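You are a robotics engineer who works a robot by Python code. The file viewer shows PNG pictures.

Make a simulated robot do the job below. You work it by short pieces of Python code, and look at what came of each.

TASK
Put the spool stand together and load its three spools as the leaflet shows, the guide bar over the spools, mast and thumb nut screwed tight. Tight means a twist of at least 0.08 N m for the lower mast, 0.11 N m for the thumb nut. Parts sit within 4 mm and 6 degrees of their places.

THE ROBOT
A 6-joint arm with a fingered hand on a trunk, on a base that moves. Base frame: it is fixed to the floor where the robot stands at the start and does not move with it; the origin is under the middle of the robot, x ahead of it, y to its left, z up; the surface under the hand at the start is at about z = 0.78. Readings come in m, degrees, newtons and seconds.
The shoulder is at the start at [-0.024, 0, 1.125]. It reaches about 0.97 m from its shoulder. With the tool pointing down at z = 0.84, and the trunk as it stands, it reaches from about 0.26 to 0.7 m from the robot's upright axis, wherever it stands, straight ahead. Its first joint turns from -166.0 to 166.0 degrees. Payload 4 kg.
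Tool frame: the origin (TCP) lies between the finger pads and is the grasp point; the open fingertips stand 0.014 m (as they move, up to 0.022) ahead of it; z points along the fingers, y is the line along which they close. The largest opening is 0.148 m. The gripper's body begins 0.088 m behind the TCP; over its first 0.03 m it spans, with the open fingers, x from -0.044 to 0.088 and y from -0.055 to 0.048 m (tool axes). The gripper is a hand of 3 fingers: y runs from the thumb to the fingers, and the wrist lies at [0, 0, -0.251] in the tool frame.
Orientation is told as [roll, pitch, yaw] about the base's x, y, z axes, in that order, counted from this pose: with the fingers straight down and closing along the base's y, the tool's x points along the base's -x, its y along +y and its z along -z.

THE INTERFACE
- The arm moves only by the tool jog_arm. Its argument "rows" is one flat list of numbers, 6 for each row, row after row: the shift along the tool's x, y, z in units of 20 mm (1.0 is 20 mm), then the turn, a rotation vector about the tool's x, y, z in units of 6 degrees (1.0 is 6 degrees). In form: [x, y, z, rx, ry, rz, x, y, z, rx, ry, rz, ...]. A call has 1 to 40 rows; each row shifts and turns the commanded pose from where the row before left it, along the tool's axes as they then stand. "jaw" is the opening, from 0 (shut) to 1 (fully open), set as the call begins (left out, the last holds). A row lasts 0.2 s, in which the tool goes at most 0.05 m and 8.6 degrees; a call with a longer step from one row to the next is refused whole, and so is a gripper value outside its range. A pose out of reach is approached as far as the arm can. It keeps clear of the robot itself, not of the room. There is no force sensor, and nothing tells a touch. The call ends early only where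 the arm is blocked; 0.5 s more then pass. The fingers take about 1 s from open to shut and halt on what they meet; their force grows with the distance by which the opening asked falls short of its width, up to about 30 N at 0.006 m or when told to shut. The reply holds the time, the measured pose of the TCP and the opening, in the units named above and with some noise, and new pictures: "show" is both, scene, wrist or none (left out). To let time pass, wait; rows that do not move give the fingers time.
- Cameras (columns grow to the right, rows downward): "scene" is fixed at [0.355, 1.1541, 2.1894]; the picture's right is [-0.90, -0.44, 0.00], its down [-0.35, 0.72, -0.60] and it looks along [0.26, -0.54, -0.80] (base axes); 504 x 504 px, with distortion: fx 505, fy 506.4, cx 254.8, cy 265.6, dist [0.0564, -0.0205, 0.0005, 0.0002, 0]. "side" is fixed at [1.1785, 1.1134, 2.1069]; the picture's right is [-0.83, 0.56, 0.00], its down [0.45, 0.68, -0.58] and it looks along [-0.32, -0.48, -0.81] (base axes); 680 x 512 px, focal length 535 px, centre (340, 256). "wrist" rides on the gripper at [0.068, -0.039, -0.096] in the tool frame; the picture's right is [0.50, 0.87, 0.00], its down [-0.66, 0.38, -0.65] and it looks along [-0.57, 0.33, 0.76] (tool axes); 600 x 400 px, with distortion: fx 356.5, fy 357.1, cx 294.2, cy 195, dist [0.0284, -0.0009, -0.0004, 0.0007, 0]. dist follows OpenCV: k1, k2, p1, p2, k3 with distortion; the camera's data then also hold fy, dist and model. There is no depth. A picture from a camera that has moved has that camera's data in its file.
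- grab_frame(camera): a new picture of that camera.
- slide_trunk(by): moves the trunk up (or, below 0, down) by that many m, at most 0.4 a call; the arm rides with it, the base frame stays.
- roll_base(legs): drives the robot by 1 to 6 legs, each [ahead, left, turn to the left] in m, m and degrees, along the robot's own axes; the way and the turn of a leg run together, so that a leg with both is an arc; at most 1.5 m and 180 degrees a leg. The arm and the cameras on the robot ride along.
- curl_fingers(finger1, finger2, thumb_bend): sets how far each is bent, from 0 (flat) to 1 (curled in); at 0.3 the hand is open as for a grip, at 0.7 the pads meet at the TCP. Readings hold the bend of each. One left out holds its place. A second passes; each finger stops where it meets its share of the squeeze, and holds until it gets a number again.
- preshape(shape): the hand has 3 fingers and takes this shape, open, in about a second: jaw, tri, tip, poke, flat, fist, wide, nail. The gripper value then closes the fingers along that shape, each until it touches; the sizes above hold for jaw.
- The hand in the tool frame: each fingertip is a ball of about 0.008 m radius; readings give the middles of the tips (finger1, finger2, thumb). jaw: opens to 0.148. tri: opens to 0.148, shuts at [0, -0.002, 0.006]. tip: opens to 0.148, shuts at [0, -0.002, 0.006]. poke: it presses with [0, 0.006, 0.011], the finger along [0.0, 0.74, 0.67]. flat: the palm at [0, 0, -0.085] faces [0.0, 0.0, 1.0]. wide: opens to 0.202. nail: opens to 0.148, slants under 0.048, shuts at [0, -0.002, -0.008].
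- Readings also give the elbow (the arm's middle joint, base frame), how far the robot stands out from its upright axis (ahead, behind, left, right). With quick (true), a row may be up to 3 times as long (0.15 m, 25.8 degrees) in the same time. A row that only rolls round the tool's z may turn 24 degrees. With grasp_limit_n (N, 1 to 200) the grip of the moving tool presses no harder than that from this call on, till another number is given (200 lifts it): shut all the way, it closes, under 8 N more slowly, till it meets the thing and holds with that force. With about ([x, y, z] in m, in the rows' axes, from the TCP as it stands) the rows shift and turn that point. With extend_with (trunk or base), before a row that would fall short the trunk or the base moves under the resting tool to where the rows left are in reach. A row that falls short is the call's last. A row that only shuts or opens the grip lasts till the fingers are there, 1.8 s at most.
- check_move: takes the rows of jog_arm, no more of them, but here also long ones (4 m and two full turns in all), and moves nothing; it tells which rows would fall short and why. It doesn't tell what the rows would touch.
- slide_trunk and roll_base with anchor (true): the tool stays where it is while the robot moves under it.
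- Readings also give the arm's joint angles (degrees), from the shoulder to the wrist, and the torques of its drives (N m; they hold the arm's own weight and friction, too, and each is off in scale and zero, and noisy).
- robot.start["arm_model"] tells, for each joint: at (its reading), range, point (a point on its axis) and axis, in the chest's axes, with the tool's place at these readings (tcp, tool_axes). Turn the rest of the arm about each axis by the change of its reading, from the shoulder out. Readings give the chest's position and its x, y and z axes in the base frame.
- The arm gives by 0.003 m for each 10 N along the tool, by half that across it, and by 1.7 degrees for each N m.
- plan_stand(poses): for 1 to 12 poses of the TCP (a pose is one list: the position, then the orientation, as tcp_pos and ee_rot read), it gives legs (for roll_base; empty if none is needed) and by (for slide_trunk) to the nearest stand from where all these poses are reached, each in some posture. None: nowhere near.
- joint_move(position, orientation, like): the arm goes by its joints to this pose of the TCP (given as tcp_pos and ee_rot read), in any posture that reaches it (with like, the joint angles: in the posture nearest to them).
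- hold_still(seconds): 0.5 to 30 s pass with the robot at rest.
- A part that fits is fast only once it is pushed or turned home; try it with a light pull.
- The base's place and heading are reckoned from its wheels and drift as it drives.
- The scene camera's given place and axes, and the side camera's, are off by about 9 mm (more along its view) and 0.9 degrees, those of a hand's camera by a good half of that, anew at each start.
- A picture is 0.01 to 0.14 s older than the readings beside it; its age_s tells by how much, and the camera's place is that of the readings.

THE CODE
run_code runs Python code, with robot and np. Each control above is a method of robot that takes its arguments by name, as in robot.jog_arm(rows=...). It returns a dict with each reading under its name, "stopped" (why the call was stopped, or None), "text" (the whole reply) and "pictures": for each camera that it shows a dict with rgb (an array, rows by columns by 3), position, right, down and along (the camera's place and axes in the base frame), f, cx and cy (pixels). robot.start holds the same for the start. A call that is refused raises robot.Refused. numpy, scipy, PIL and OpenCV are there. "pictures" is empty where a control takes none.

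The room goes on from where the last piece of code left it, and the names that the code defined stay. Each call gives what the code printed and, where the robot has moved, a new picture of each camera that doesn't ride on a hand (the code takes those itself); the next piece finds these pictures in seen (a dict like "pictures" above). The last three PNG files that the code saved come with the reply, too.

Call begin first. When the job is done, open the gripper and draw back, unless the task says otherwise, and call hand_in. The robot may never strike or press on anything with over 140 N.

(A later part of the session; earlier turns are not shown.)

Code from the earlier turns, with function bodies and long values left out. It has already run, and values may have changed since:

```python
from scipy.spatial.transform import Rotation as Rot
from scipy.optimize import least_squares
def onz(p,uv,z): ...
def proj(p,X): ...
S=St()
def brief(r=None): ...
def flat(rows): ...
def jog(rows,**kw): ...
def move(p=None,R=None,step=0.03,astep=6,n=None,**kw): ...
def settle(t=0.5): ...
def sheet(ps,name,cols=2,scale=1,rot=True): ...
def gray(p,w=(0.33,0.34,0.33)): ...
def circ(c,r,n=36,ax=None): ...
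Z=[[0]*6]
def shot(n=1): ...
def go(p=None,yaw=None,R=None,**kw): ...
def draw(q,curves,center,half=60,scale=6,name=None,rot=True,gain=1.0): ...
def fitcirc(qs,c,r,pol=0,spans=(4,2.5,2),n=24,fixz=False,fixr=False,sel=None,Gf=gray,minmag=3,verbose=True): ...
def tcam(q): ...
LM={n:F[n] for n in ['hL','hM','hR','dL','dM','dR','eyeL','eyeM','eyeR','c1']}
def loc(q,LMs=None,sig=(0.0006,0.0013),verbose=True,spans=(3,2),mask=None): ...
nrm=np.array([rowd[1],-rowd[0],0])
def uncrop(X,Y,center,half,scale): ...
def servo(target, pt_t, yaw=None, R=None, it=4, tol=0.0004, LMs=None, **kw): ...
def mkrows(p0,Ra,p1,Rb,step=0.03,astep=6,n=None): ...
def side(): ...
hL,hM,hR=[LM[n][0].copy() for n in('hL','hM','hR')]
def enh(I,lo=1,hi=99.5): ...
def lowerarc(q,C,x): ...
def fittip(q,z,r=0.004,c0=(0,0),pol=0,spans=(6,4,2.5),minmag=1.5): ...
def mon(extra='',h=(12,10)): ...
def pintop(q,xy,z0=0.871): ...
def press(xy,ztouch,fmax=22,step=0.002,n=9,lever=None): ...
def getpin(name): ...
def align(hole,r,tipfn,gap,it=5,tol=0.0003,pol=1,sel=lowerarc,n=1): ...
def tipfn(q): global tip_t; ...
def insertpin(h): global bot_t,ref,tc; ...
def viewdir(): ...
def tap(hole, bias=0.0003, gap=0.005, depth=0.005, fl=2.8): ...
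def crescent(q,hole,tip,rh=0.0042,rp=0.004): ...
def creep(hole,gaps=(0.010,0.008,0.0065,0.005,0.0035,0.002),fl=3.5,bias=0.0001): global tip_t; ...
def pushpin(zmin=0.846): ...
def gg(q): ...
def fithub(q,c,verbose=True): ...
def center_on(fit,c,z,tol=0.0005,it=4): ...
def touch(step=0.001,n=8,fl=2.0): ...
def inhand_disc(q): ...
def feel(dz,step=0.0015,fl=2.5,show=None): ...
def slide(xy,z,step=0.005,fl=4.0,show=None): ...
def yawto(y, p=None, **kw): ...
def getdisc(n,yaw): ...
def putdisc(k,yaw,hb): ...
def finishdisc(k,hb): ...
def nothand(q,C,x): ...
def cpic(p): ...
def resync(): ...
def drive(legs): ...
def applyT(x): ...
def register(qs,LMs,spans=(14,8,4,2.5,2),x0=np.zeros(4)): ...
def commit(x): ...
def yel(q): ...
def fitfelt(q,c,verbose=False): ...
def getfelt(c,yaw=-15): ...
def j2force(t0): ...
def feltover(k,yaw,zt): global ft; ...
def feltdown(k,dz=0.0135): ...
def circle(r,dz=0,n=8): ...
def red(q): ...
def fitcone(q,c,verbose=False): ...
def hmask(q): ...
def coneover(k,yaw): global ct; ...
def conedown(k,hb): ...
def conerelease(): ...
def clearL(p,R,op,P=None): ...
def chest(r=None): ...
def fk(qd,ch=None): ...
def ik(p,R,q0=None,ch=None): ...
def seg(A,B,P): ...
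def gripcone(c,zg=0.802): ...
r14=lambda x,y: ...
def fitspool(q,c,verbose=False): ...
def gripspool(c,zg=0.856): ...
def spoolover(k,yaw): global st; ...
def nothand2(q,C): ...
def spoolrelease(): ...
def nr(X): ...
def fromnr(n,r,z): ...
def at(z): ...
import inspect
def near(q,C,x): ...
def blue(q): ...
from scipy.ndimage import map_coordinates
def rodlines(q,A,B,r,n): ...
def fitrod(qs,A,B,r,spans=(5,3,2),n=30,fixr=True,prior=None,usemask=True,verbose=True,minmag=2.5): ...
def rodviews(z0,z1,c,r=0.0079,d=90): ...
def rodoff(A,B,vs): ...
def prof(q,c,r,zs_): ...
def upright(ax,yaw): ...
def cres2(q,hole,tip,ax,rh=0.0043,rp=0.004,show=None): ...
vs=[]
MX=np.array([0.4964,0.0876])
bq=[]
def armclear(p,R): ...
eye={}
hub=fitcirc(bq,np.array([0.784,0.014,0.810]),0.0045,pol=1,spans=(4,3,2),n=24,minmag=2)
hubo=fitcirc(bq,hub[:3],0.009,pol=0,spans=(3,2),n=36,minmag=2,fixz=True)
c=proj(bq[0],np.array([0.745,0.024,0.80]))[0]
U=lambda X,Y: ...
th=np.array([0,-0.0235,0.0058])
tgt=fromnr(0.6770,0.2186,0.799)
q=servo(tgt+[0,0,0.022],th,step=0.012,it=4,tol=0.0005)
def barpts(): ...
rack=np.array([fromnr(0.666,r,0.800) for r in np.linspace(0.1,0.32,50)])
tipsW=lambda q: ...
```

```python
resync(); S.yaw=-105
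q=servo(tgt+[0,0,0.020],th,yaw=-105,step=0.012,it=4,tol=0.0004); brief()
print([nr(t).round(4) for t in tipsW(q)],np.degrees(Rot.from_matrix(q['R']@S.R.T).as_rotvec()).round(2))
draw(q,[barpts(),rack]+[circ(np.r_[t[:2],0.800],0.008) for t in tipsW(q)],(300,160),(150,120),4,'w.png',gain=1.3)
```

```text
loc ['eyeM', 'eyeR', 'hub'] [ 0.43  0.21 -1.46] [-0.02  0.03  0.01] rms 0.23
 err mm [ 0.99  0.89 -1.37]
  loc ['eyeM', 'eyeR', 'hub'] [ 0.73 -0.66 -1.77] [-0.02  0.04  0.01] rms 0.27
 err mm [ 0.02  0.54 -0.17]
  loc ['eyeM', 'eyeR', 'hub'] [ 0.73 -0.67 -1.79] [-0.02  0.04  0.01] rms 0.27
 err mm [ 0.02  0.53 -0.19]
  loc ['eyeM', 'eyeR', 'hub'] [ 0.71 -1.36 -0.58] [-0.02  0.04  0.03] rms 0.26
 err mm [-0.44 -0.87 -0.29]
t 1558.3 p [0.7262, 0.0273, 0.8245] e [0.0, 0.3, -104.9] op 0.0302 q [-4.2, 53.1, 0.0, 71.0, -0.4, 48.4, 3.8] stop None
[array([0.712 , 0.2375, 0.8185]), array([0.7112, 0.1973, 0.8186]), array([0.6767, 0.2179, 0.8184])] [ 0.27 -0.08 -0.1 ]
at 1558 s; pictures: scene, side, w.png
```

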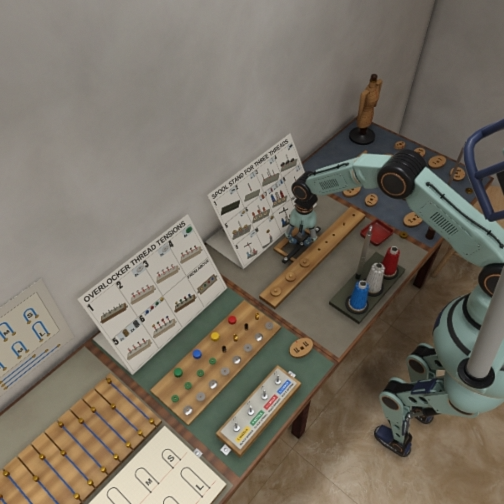

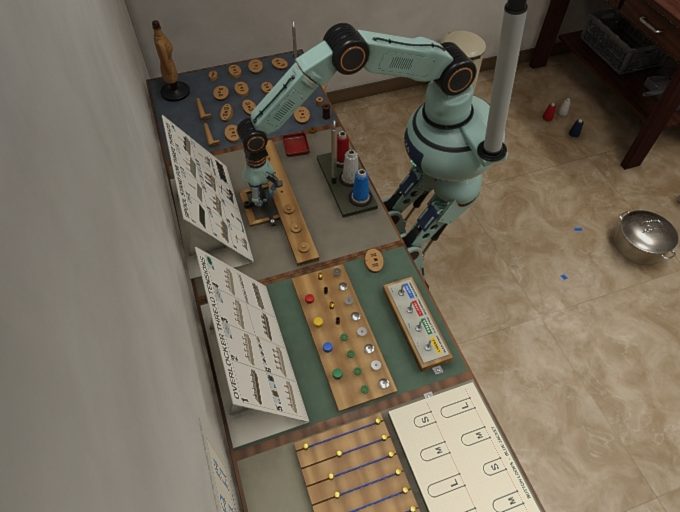

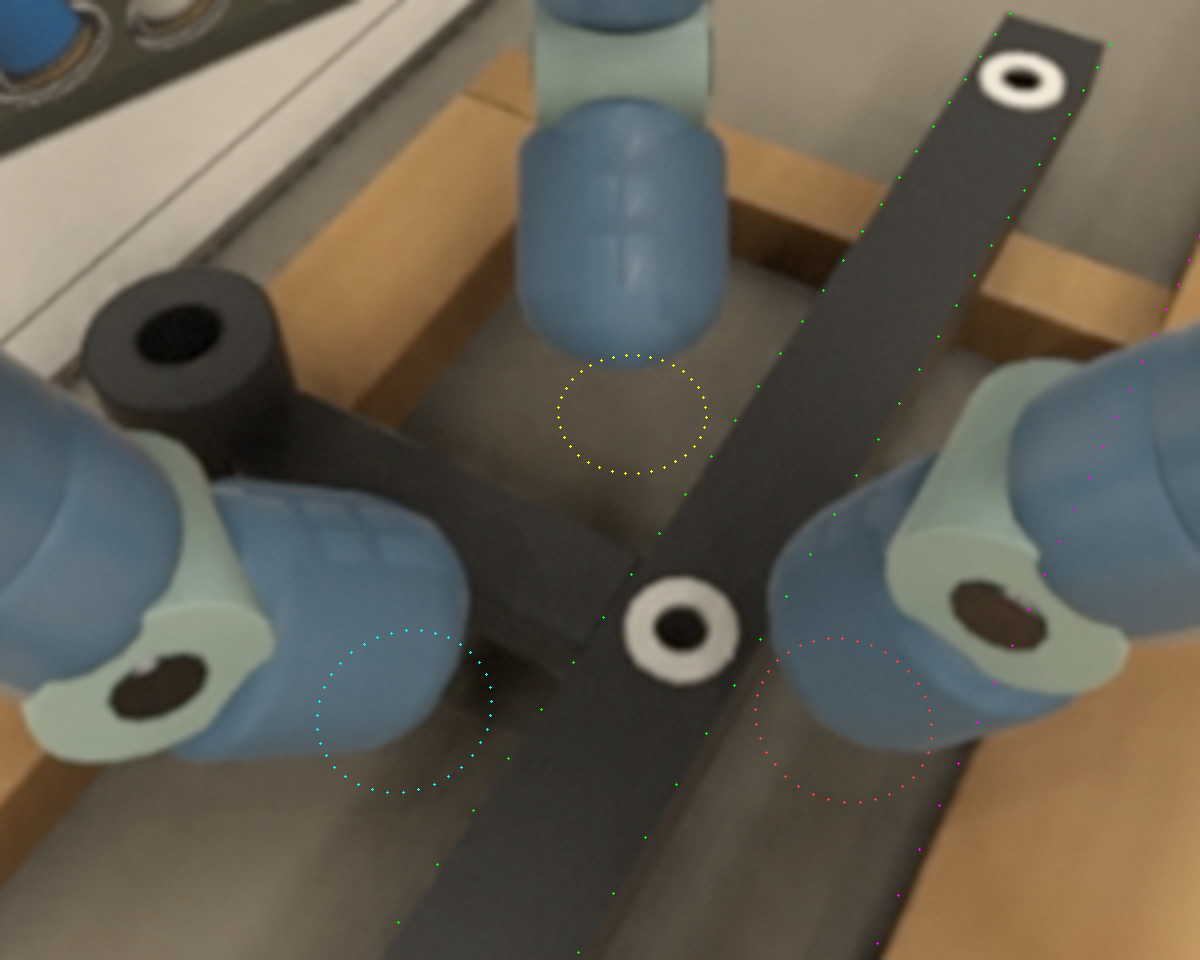

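```python
settle(); t0=np.array(S.last['joint torques']); pics=[]
for dz in(0.006,0.004,0.003,0.0025,0.002,0.002):
    q=loc(shot(),verbose=False); e=q['P']+q['R']@th-tgt; c=np.r_[-np.clip(e[:2],-0.0006,0.0006)*0.6,-dz]
    move(S.p+c,step=0.003); settle(); q=loc(shot(2),verbose=False); f=j2force(t0[1]); print([nr(t).round(4) for t in tipsW(q)],round(f,1),side(),S.last['fingertips'][2]); pics.append(draw(q,[barpts(),rack],(290,150),(130,90),2,gain=1.3))
    if f>3: break
sheet(pics,'w.png',cols=3)
```

```text
[array([0.7122, 0.2384, 0.8126]), array([0.7114, 0.1982, 0.8127]), array([0.6769, 0.2188, 0.8125])] -0.5 0.1 [0.0003, -0.0236, 0.0061]
[array([0.7112, 0.2377, 0.8089]), array([0.7105, 0.1975, 0.809 ]), array([0.676 , 0.2181, 0.8088])] -0.3 0.1 [0.0003, -0.0236, 0.0061]
[array([0.7114, 0.2392, 0.8057]), array([0.7106, 0.199 , 0.8059]), array([0.6761, 0.2196, 0.8057])] -0.6 0.2 [0.0003, -0.0236, 0.0061]
[array([0.7119, 0.2389, 0.8032]), array([0.711 , 0.1987, 0.8034]), array([0.6766, 0.2193, 0.8032])] -0.3 0.1 [0.0003, -0.0236, 0.0061]
[array([0.713 , 0.2385, 0.8018]), array([0.7122, 0.1983, 0.8019]), array([0.6777, 0.2189, 0.8017])] -0.8 0.1 [0.0003, -0.0236, 0.0061]
[array([0.712 , 0.2379, 0.799 ]), array([0.7113, 0.1977, 0.7991]), array([0.6768, 0.2183, 0.7989])] -0.5 0.2 [0.0003, -0.0236, 0.0061]
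at 1566 s; pictures: scene, side, w.png
```

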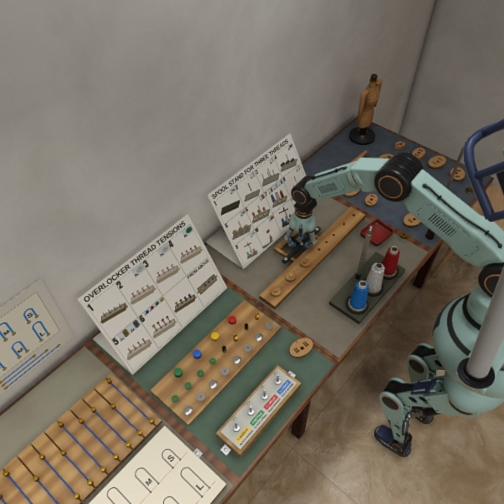

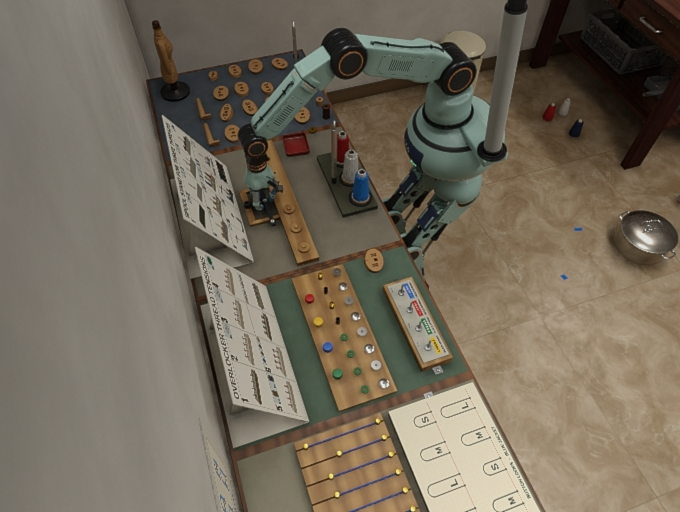

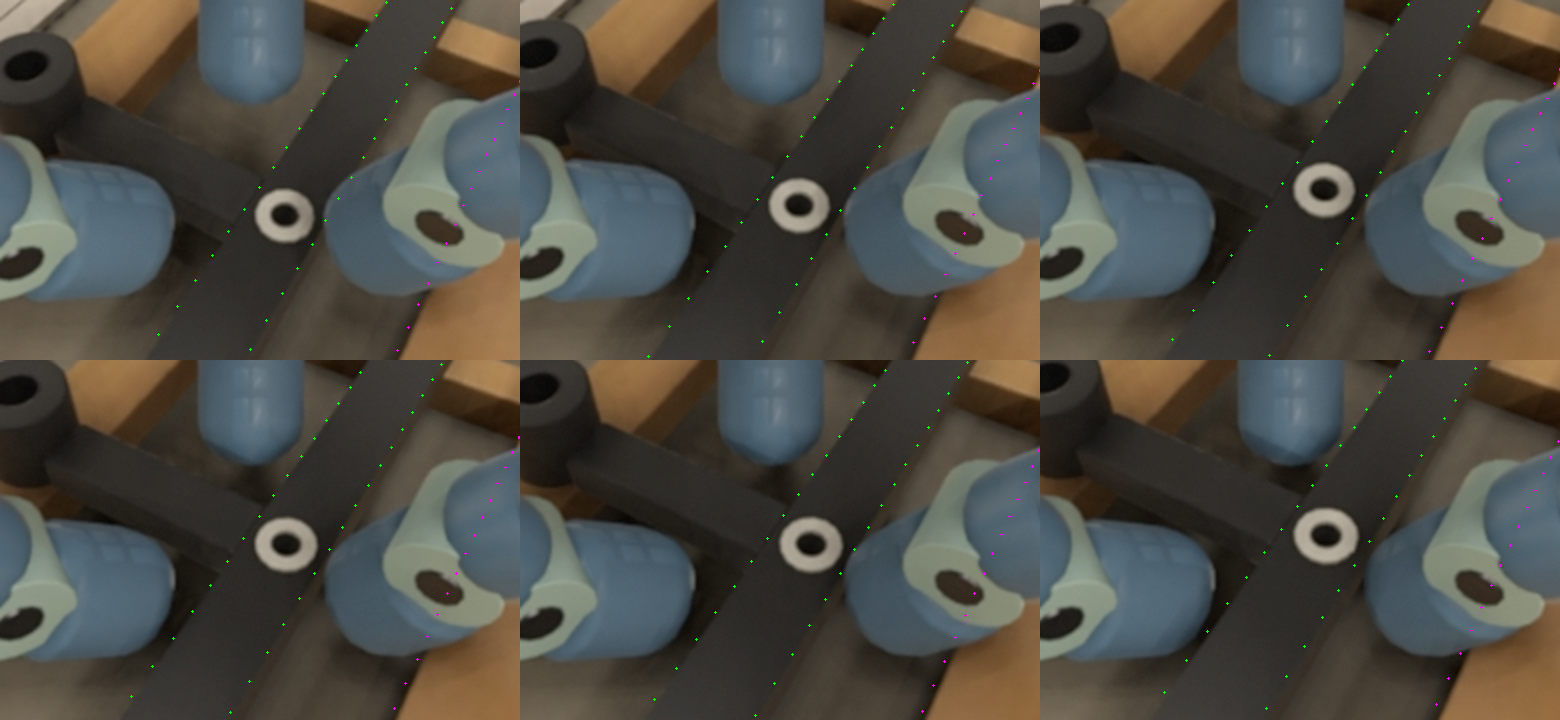

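```python
move(S.p-[0,0,0.0006]); settle(); a=loc(shot(2))
# bar frame: origin hub top centre, x along the row (to the left), y to the back, z up
bx=(eye['L'][:3]-eye['R'][:3]); bx[2]=0; bx/=np.linalg.norm(bx); bz=np.array([0,0,1.]); by=np.cross(bz,bx); RB0=np.array([bx,by,bz]).T; PB0=hub[:3].copy()
BF={'hub':(np.zeros(3),0.0042,1),'hubo':(np.zeros(3),0.0099,0)}
for k in 'LMR': BF[k]=(RB0.T@(eye[k][:3]-PB0),0.0054,-1)
print(BF)
def barpose(qs,P,R,spans=(6,4,2.5,2),keys=('hub','L','M','R'),verbose=True,w=(30,3)):
    x=np.zeros(6); pose=lambda y:(P+y[:3],Rot.from_rotvec(y[3:]).as_matrix()@R)
    for sp in spans:
        p,Rm=pose(x); obs=[]
        for q in qs:
            Gq=gray(q); mk=hmask(q)
            for k in keys:
                c,r,pol=BF[k]; C=circ(c,r,28); W=p+C@Rm.T; cw=p+Rm@c
                if (cw-q['position'])@q['along']<0.04: continue
                uv=proj(q,W); uc=proj(q,cw)[0]
                if not(10<uc[0]<590 and 10<uc[1]<390): continue
                tg=np.roll(uv,-1,0)-np.roll(uv,1,0); n_=np.c_[tg[:,1],-tg[:,0]]; n_/=np.linalg.norm(n_,axis=1)[:,None]; n_*=np.sign(np.sum(n_*(uv-uc),1))[:,None]
                s=np.arange(-sp-0.5,sp+0.51,0.25); Pp=uv[:,None]+s[None,:,None]*n_[:,None]; V=map_coordinates(Gq,[Pp[...,1],Pp[...,0]],order=1,mode='nearest')
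                g=V[:,4:]-V[:,:-4]; g=np.abs(g) if pol==0 else g*pol; mag=g.max(1); j=g.argmax(1); ww=np.maximum(g-0.7*mag[:,None],0); pos=(ww*s[2:-2]).sum(1)/np.maximum(ww.sum(1),1e-9)
                u=np.clip(np.round(uv).astype(int),0,[599,399]); ok=(mag>(3 if k[0]=='h' else 12))&(j>0)&(j<g.shape[1]-1)
                if ok.sum()>12: obs.append((q,k,C,uv+pos[:,None]*n_,n_,ok))
        def res(y):
            p,Rm=pose(y); return np.concatenate([np.sum((proj(q,p+C@Rm.T)-e)*n_,1)[ok] for q,k,C,e,n_,ok in obs]+[y[:3]*w[0],y[3:]*w[1]])
        f=least_squares(res,x,x_scale=np.r_[[0.001]*3,[0.01]*3],loss='soft_l1',f_scale=0.4); x=f.x
    if verbose: print('  bar',[o[1] for o in obs],'d',(x[:3]*1000).round(1),np.degrees(x[3:]).round(1),'rms',round(f.fun.std(),2))
    return pose(x)
barcurves=lambda P,R:[P+circ(c,r,20)@R.T for c,r,_ in BF.values()]
Pb,Rb=a['R'].T@(PB0-a['P']),a['R'].T@RB0; print(Pb)
Pb,Rb=barpose([tcam(a)],Pb,Rb)
jog(Z*5,jaw=0,grasp_limit_n=12); settle(); b=shot(2); print(S.last['opening'],S.last['fingertips'],side())
for k in('eyeL','eyeM','eyeR','hub'): LM.pop(k)
Pb,Rb=barpose([tcam(b)],Pb+[0,0.0015,0],Rb,spans=(8,6,4,2.5,2)); Ib=draw(tcam(b),barcurves(Pb,Rb),(300,200),(160,120),3,gain=1.4)
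move(S.p+[0,0,0.010],step=0.003); settle(); c=shot(2); print(S.last['opening'],S.last['fingertips'],j2force(t0[1]))
Pb,Rb=barpose([tcam(c)],Pb,Rb); print(Pb,Rb.round(3))
sheet([Ib,draw(tcam(c),barcurves(Pb,Rb),(300,200),(160,120),3,gain=1.4)],'w.png',cols=2)
```

```text
loc ['eyeM', 'eyeR', 'hub'] [ 1.13  0.4  -1.56] [-0.02  0.04  0.02] rms 0.21
{'hub': (array([0., 0., 0.]), 0.0042, 1), 'hubo': (array([0., 0., 0.]), 0.0099, 0), 'L': (array([ 0.0922,  0.0594, -0.008 ]), 0.0054, -1), 'M': (array([-0.    ,  0.0593, -0.0081]), 0.0054, -1), 'R': (array([-0.0921,  0.0594, -0.0077]), 0.0054, -1)}
[ 0.0009  0.0523 -0.0054]
  bar ['hub', 'M', 'R'] d [ 0.2 -0.3 -0.4] [-0.1  0.1 -0.1] rms 0.21
0.017 [[0.0108, 0.0079, 0.0055], [-0.012, 0.0082, 0.005], [-0.0003, -0.0184, 0.0051]] 0.1
  bar ['hub', 'M', 'R'] d [-1.9  0.6 -1.9] [-0.8  0.1  0.5] rms 0.24
0.0164 [[0.0119, 0.007, 0.0063], [-0.013, 0.0065, 0.0051], [-0.0003, -0.0184, 0.0051]] -0.42899060559011776
  bar ['hub', 'M', 'R'] d [ 1.  -0.6 -0.2] [-0.5 -0.8 -0.9] rms 0.25
[ 0.0001  0.0534 -0.0079] [[ 1.    -0.011  0.013]
 [-0.011 -1.    -0.025]
 [ 0.013  0.025 -1.   ]]
at 1571 s; pictures: scene, side, w.png
```

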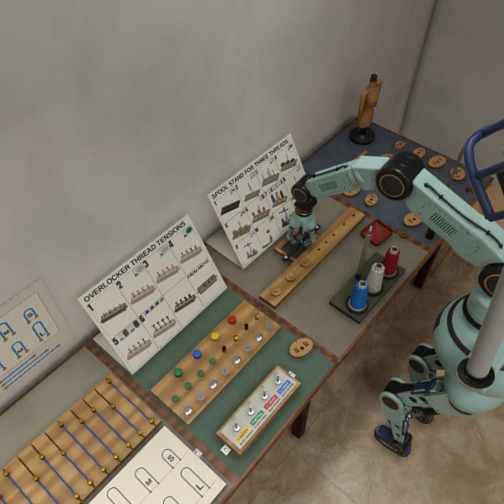

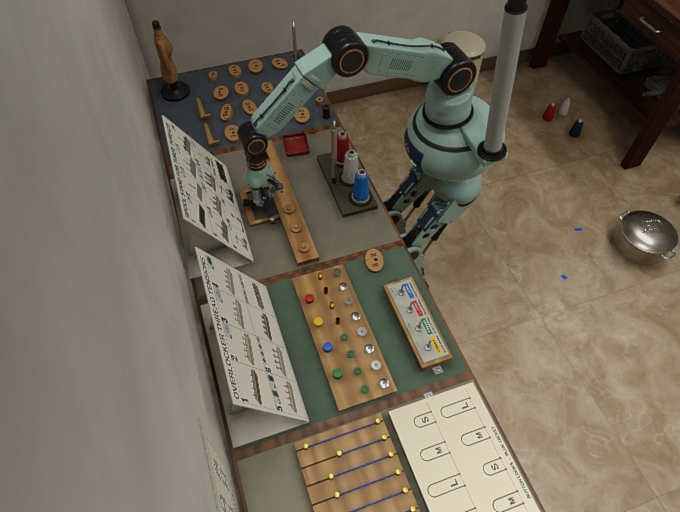

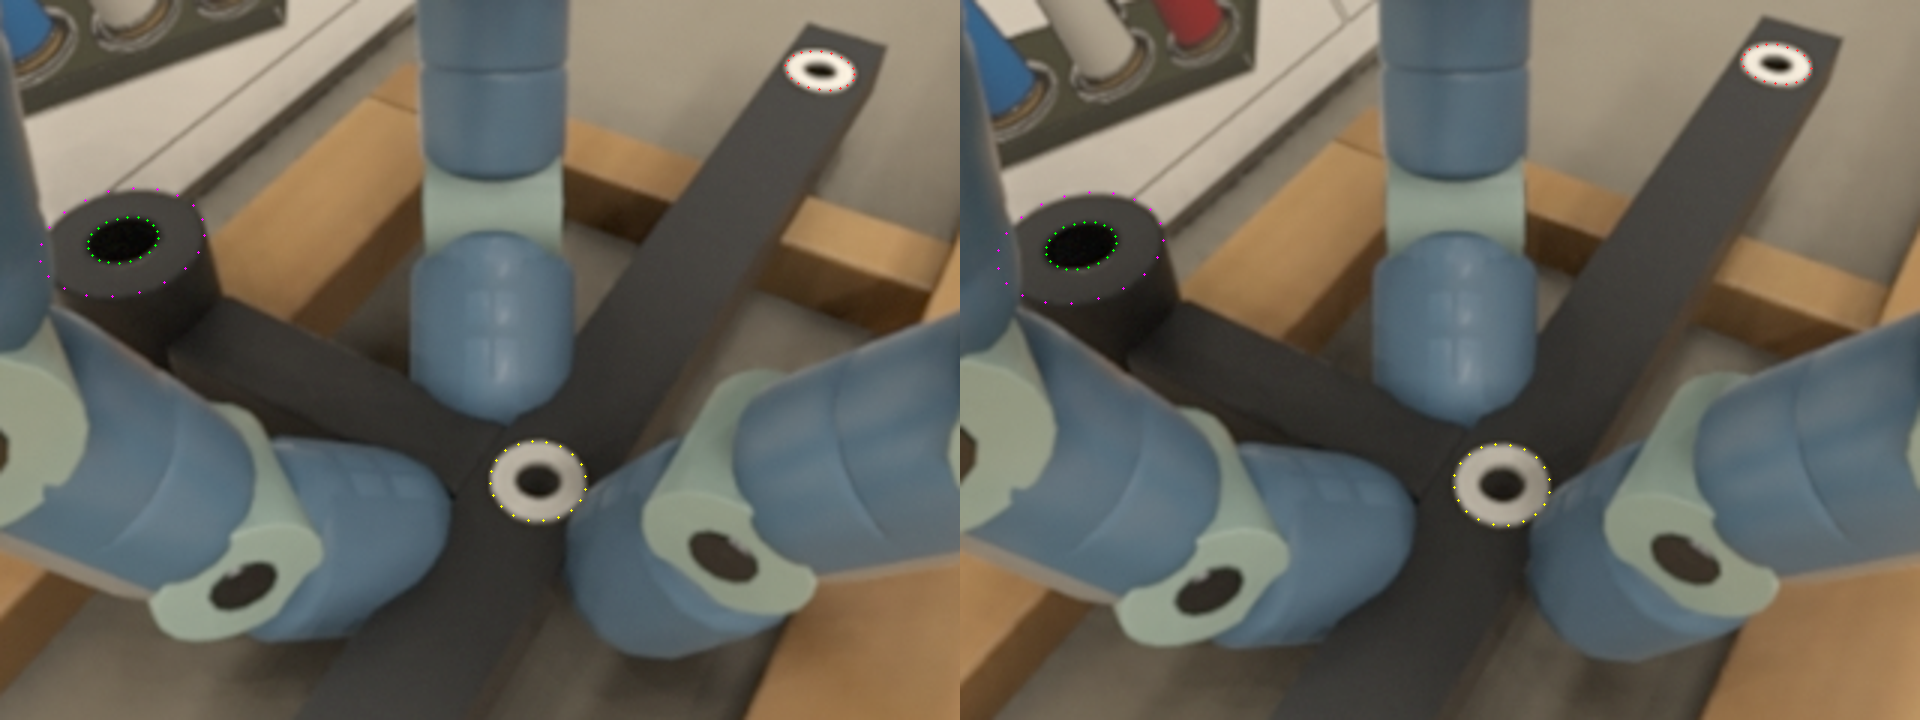

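```python
move(S.p+[0,0,0.03],step=0.008); go(np.r_[(S.p+S.off)[:2]-0.03*nrm[:2],1.125],step=0.02); settle(); c=shot(2); Pb,Rb=barpose([tcam(c)],Pb,Rb)
rw=(hL-hR)[:2]/np.linalg.norm((hL-hR)[:2]); RBW=np.array([np.r_[rw,0],np.cross([0,0,1.],np.r_[rw,0]),[0,0,1.]]).T
Rh=RBW@Rb.T; ST=np.r_[MX,1.0655]
tg=ST+[0,0,0.016+0.018]+np.r_[rw,0]*0.025
go(tg-Rh@Pb+[0,0,0.03],R=Rh,step=0.02); go(tg-Rh@Pb,step=0.008); settle(); q=loc(shot(3)); Pb,Rb=barpose([tcam(q)],Pb,Rb); brief()
print(q['P']+q['R']@Pb-tg)
draw(q,barcurves(q['P']+q['R']@Pb,q['R']@Rb)[:2]+[circ(ST,0.003,12),circ(np.r_[MX,1.0318],0.0079)]+rodlines(q,np.r_[MX,0.82],np.r_[MX,1.03],0.0079,40),(300,200),(300,200),2,'w.png',gain=1.3)
```

```text
bar ['hub', 'M', 'R'] d [-2.1 -0.2 -0.6] [-0.4  1.4  1.4] rms 0.27
  loc ['TM'] [ 0.15  0.73 -0.23] [ 0.03 -0.01 -0.  ] rms 0.07
  bar ['hub', 'M', 'R'] d [-0.2  0.4  1.4] [1.3 0.6 0.1] rms 0.24
t 1580.5 p [0.4441, 0.1235, 1.093] e [-1.7, -0.3, -104.3] op 0.0169 q [-12.6, -8.2, 0.0, 123.9, -1.9, 58.8, 12.4] stop None
[-0.0016 -0.0017 -0.0004]
at 1581 s; pictures: scene, side, w.png
```

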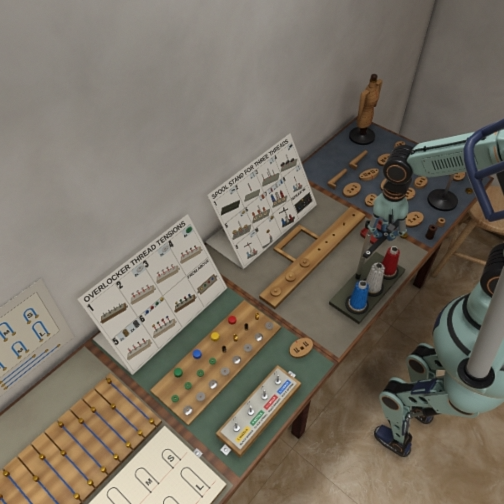

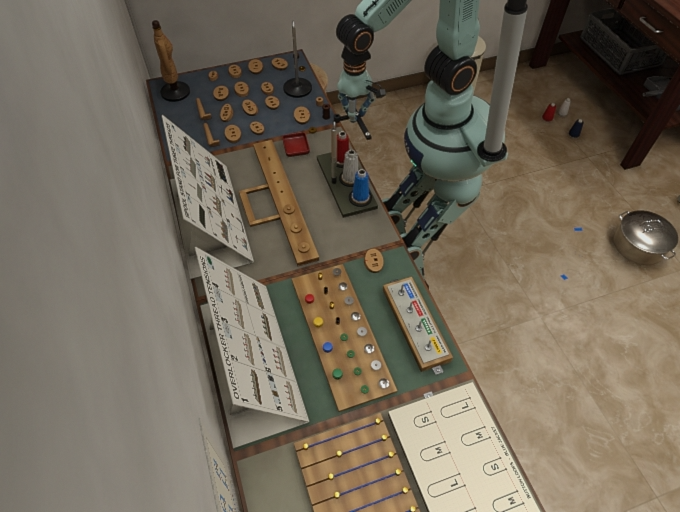

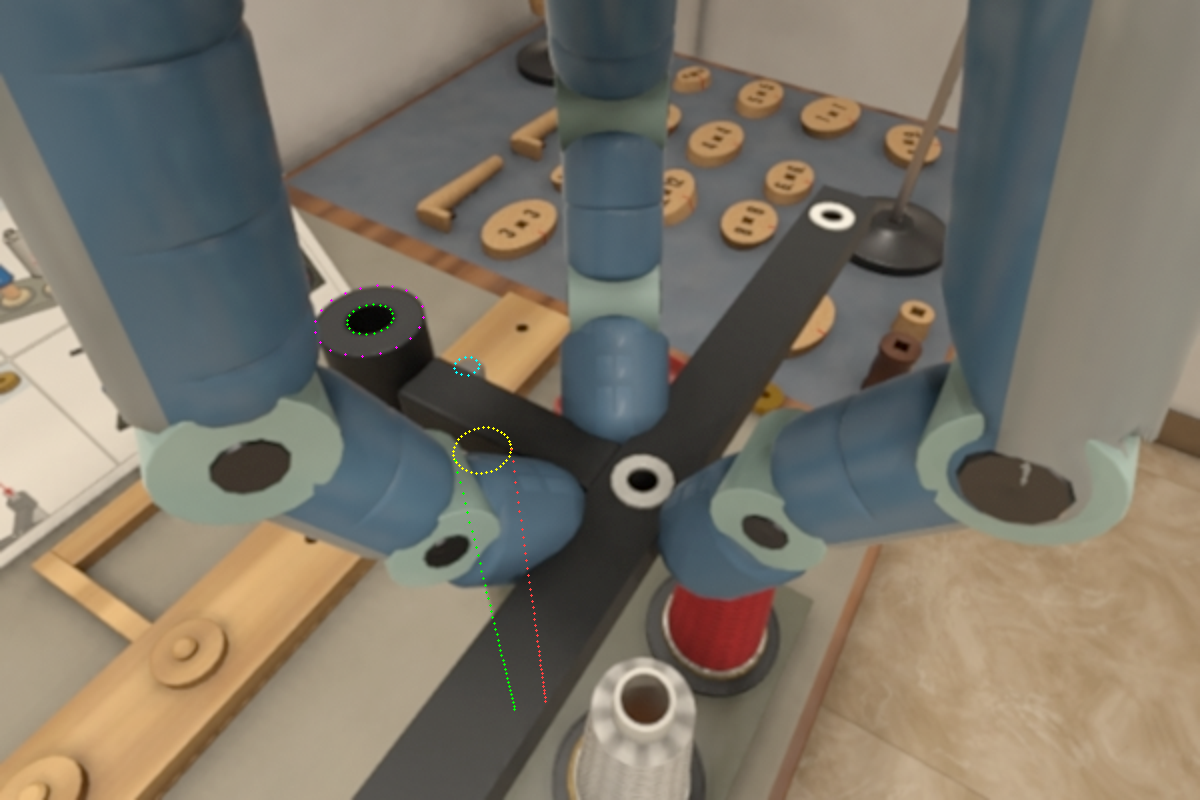

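```python
def barstate(n=2,verbose=True):
    global Pb,Rb
    settle(); q=loc(shot(n),verbose=verbose); Pb,Rb=barpose([tcam(q)],Pb,Rb,verbose=verbose)
    Pw,Rw=q['P']+q['R']@Pb,q['R']@Rb; hb=Pw-Rw[:,2]*0.016; ang=np.degrees(Rot.from_matrix(RBW.T@Rw).as_rotvec())
    print(' hub bottom - stud top',((hb-ST)*1000).round(1),'ang',ang.round(1)); return q,hb,Rw
Rh=RBW@Rb.T
go(ST+[0,0,0.016+0.008]+np.r_[rw,0]*0.028-Rh@Pb,R=Rh,step=0.006); q,hb,Rw=barstate(3)
s1=fitcirc([q],ST,0.003,pol=0,spans=(3,2),fixz=True,n=24,minmag=2)
I1=draw(q,[circ(ST,0.003,12),circ(ST-[0,0,0.0012],0.004,16)],ST,(30,30),10,gain=1.3); I2=draw(q,[],ST,(30,30),10,gain=1.3)
sheet([I1,I2],'w.png')
```

```text
loc ['TM'] [ 0.59  0.02 -0.07] [ 0.   -0.02  0.  ] rms 0.07
  bar ['hub', 'M', 'R'] d [ 0. -0. -0.] [ 0.  0. -0.] rms 0.25
 hub bottom - stud top [ 6.  25.7  8.1] ang [-0.1 -0.1 -0.3]
  circle [0.4958 0.0878 1.0655 0.0029] rms px 0.37 n 20
at 1582 s; pictures: scene, side, w.png
```

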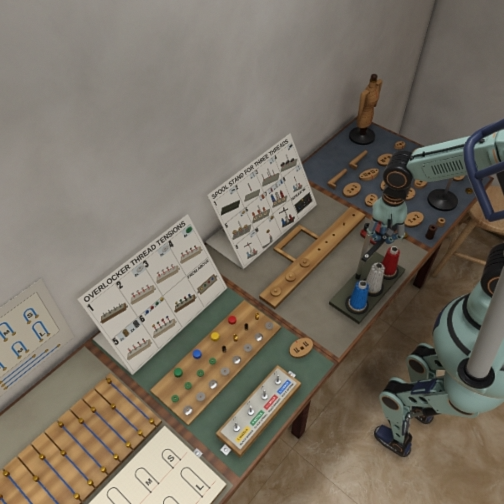

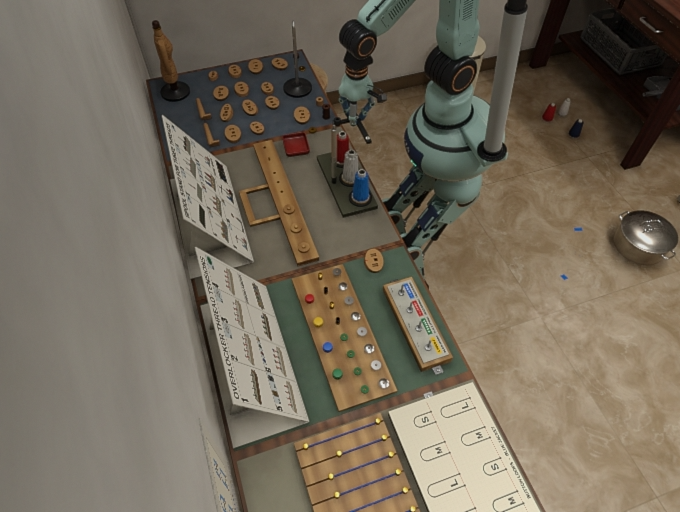

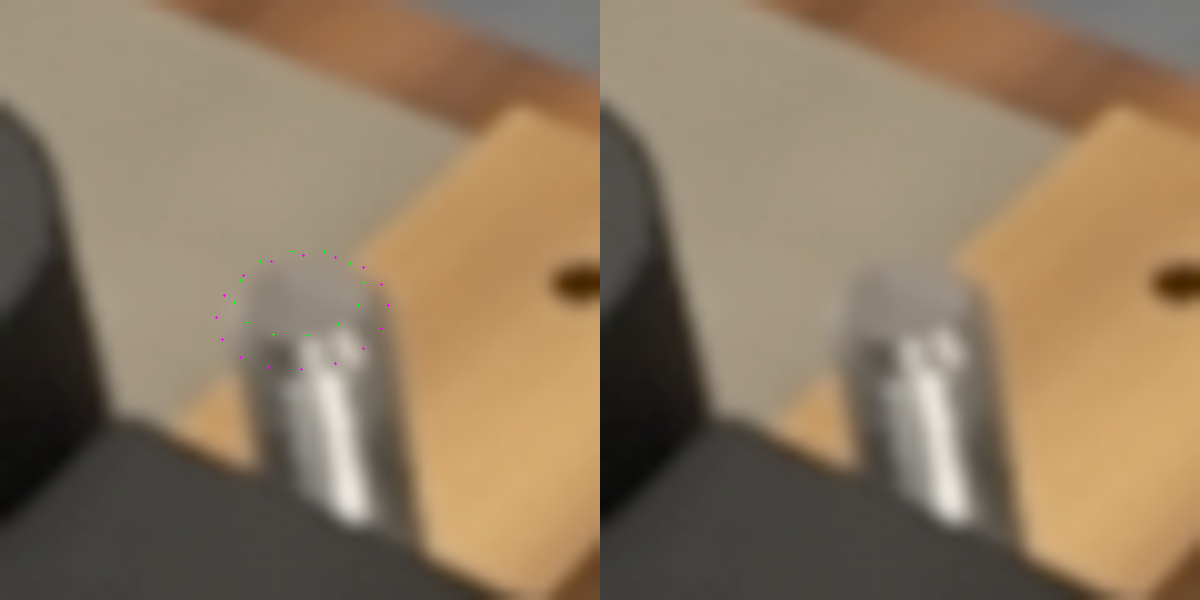

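```python
ST=np.array([0.4959,0.0878,1.0655])
move(S.p+np.r_[ST[:2]-hb[:2],0],step=0.006)
for g in(0.005,0.004,0.003,0.0025):
    q,hb,Rw=barstate(verbose=False); e=hb-ST
    if g<0.0035 and np.abs(e[:2]).max()<0.0005: break
    move(S.p+np.r_[-e[:2]*0.7,min(g-e[2],0)])
t0=np.array(S.last['joint torques']); pics=[]
for i in range(7):
    move(S.p-[0,0,0.0018]); q,hb,Rw=barstate(1,verbose=False); f=j2force(t0[1]); ang=np.degrees(Rot.from_matrix(RBW.T@Rw).as_rotvec()); print('   f',round(f,1),side(),'P',q['P'].round(4)); pics.append(draw(q,[],(412,228),(35,35),5,gain=1.5))
    if f>3 or abs(ang[0])>2.5: break
sheet(pics,'w.png',cols=4)
```

```text
hub bottom - stud top [-0.8  1.2  8.5] ang [-0.  -0.1 -0.3]
 hub bottom - stud top [-0.5  0.4  5.7] ang [-0.1 -0.1 -0.3]
 hub bottom - stud top [-0.3 -0.3  2.7] ang [-0.1 -0.1 -0.3]
 hub bottom - stud top [-0.3 -0.3  1. ] ang [-0.7 -0.2 -0.2]
   f -0.3 0.0 P [0.4444 0.1028 1.0752]
 hub bottom - stud top [ 0.3 -0.9  0.5] ang [-0.5  0.7 -0.1]
   f -0.9 0.1 P [0.4448 0.1021 1.0751]
 hub bottom - stud top [ 1.  -0.5 -2.9] ang [-0.6  0.8 -0.2]
   f -1.4 0.1 P [0.4456 0.1027 1.0717]
 hub bottom - stud top [ 1.1 -0.3 -4.4] ang [-0.5  0.8 -0.1]
   f -1.2 0.2 P [0.4456 0.1027 1.0702]
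 hub bottom - stud top [ 1.1 -0.3 -6.2] ang [-0.5  0.8 -0.1]
   f -1.1 0.1 P [0.4456 0.1027 1.0684]
 hub bottom - stud top [ 0.9 -0.8 -9. ] ang [-0.5  0.8 -0.1]
   f -1.0 0.2 P [0.4454 0.1023 1.0656]
 hub bottom - stud top [ 0.8 -0.7 -9.8] ang [-0.5  0.8 -0.1]
   f -1.3 0.1 P [0.4453 0.1024 1.0648]
at 1593 s; pictures: scene, side, w.png
```

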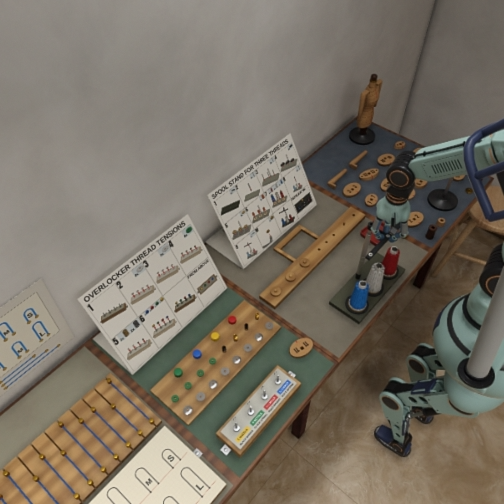

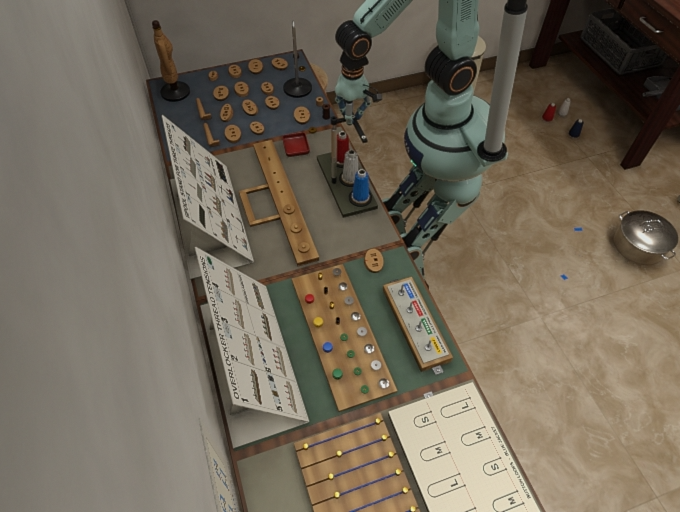

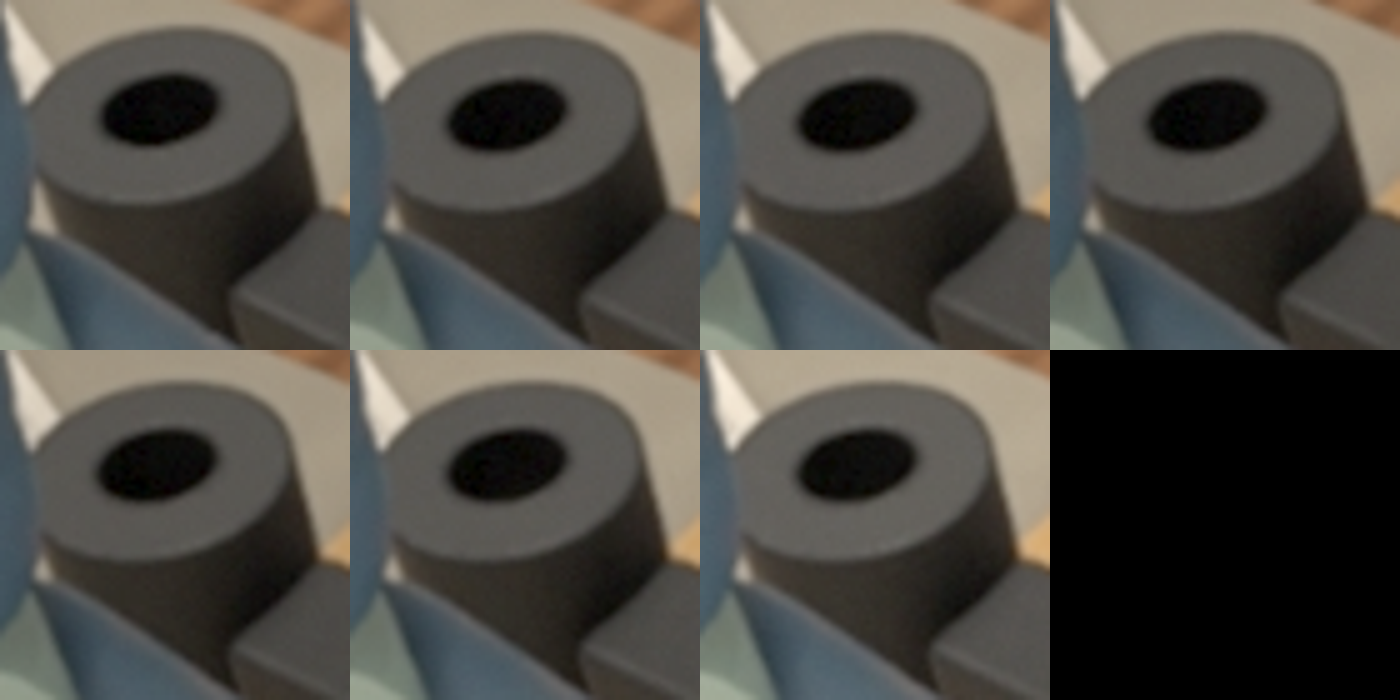

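```python
pics=[]
for i in range(13):
    d=0.003 if hb[2]-ST[2]>-0.028 else 0.0013
    move(S.p-[0,0,d]); q,hb,Rw=barstate(1,verbose=False); f=j2force(t0[1]); ang=np.degrees(Rot.from_matrix(RBW.T@Rw).as_rotvec()); print('   f',round(f,1),side(),'P',q['P'].round(4)); pics.append(draw(q,[],(412,238),(35,45),4,gain=1.5))
    if f>2 or np.abs(ang).max()>2.3: break
sheet(pics,'w.png',cols=5)
```

```text
hub bottom - stud top [  1.2  -1.4 -13.6] ang [-0.5  0.8 -0.1]
   f -1.4 0.1 P [0.4457 0.1017 1.061 ]
 hub bottom - stud top [  0.8  -1.5 -15.6] ang [-1.1  0.7 -0.1]
   f -1.4 0.2 P [0.4454 0.1016 1.0585]
 hub bottom - stud top [  1.   -1.2 -15.7] ang [-3.6  0.6 -0. ]
   f -1.0 0.2 P [0.4455 0.1018 1.056 ]
at 1596 s; pictures: scene, side, w.png
```

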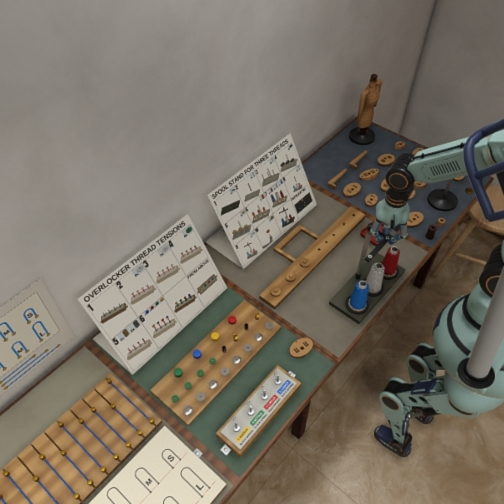

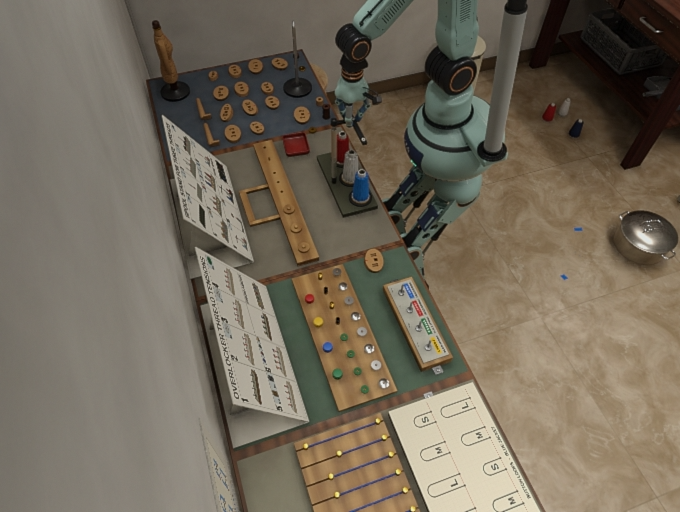

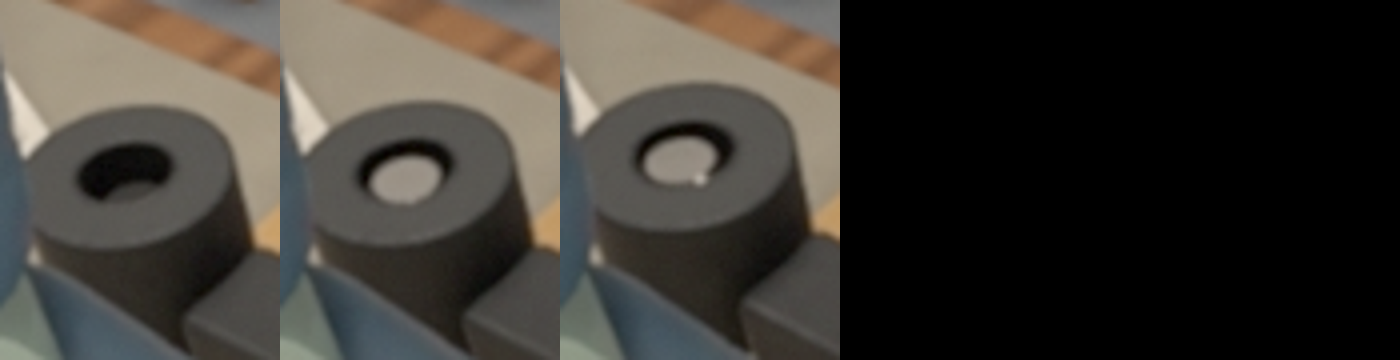

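```python
move(S.p+[-0.0004,0.0008,0.003]); q,hb,Rw=barstate(1,verbose=False); print(q['P']); pics=[draw(q,[],(412,238),(35,45),4,gain=1.5)]
for i in range(13):
    d=0.002 if hb[2]-ST[2]>-0.030 else 0.0013
    move(S.p-[0,0,d]); q,hb,Rw=barstate(1,verbose=False); f=j2force(t0[1]); ang=np.degrees(Rot.from_matrix(RBW.T@Rw).as_rotvec()); print('   f',round(f,1),side(),'P',q['P'].round(4)); pics.append(draw(q,[],(412,238),(35,45),4,gain=1.5))
    if f>2 or np.abs(ang).max()>3: break
sheet(pics,'w.png',cols=5)
```

```text
hub bottom - stud top [  0.5  -0.6 -16.5] ang [-1.1  0.8 -0.1]
[0.445  0.1026 1.0577]
 hub bottom - stud top [  0.2  -0.  -15.9] ang [-1.9  0.7 -0.6]
   f -1.1 0.7 P [0.4447 0.1036 1.0574]
 hub bottom - stud top [  0.1  -2.5 -19.2] ang [-3.1  1.4 -1.3]
   f -0.1 1.7 P [0.4442 0.1036 1.055 ]
at 1600 s; pictures: scene, side, w.png
```

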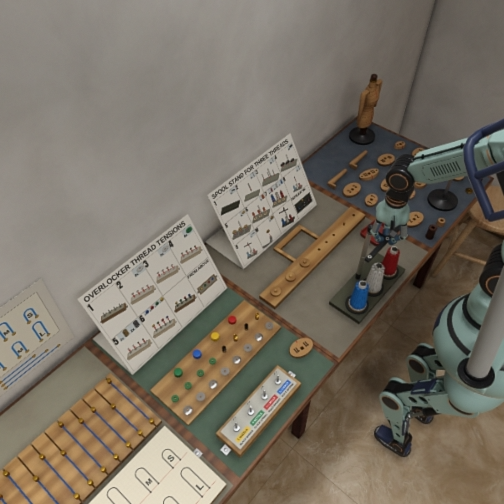

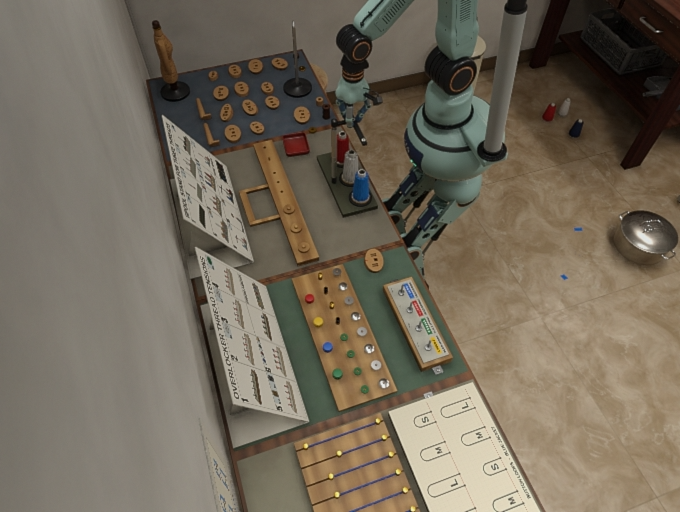

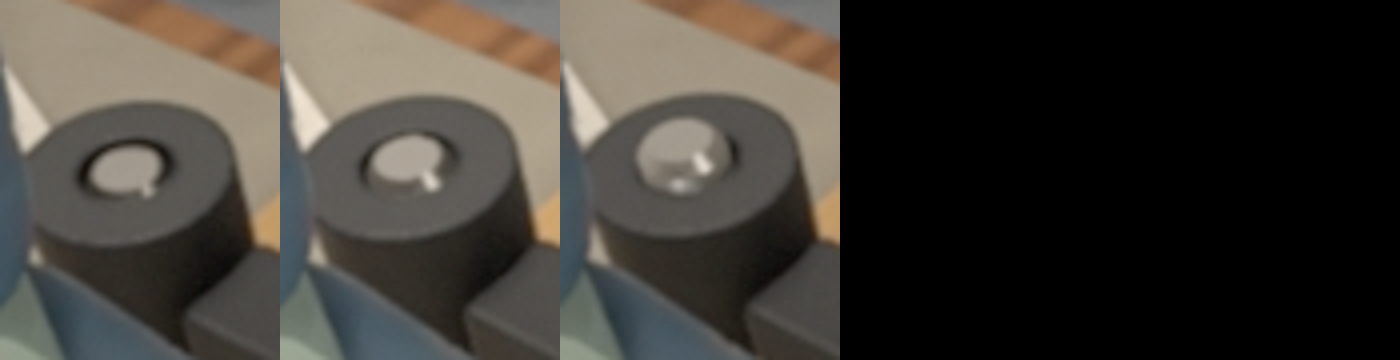

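```python
src=inspect.getsource(barstate).replace("verbose=verbose)\n    Pw","verbose=verbose,keys=('hubo','M','R'),spans=(4,2.5,2))\n    Pw"); exec(src)
move(S.p+[0.0003,-0.0005,0.0005]); q,hb,Rw=barstate(2,verbose=True); pics=[draw(q,barcurves(q['P']+q['R']@Pb,q['R']@Rb)[1:2],(412,238),(35,45),4,gain=1.5)]
for i in range(8):
    circle(0.0006,dz=0.002,n=6); q,hb,Rw=barstate(1,verbose=False); f=j2force(t0[1]); ang=np.degrees(Rot.from_matrix(RBW.T@Rw).as_rotvec()); print('   f',round(f,1),side(),'P',q['P'].round(4)); pics.append(draw(q,barcurves(q['P']+q['R']@Pb,q['R']@Rb)[1:2],(412,238),(35,45),4,gain=1.5))
    if f>2 or np.abs(ang).max()>3.6: break
sheet(pics,'w.png',cols=5)
```

```text
loc ['TM'] [-0.07 -0.25 -0.11] [-0.01  0.    0.  ] rms 0.05
  bar ['hubo', 'M', 'R'] d [ 1.3 -0.3 -0.1] [ 1.7  0.7 -0.3] rms 0.25
 hub bottom - stud top [ -0.2  -0.8 -19.1] ang [-1.3  0.7 -1.1]
 hub bottom - stud top [  0.   -1.  -19.4] ang [-2.1  1.  -0.6]
   f -0.1 1.5 P [0.4441 0.103  1.0539]
 hub bottom - stud top [ -0.1  -0.6 -23.7] ang [ 0.1  1.2 -1. ]
   f -2.6 0.8 P [0.4445 0.1038 1.0516]
 hub bottom - stud top [ -0.1  -1.  -25.9] ang [-0.2  1.2 -0.8]
   f -2.0 0.3 P [0.4444 0.1032 1.0492]
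 hub bottom - stud top [ -0.1  -0.9 -27. ] ang [-0.3  1.3 -0.8]
   f -1.5 0.4 P [0.4444 0.1034 1.048 ]
 hub bottom - stud top [  0.   -0.9 -28.8] ang [-0.9  1.  -0.4]
   f -2.1 0.3 P [0.4446 0.1028 1.0455]
 hub bottom - stud top [ -0.   -0.5 -30.5] ang [-0.6  0.9 -0.7]
   f -1.2 1.9 P [0.4446 0.1035 1.0439]
 hub bottom - stud top [  0.2  -0.9 -31.9] ang [-1.7  0.4 -0.8]
   f -1.3 0.9 P [0.4448 0.1031 1.0415]
 hub bottom - stud top [  0.6  -0.6 -31.5] ang [-3.6  0.1 -0.5]
   f -0.2 1.0 P [0.4451 0.1031 1.04  ]
at 1619 s; pictures: scene, side, w.png
```

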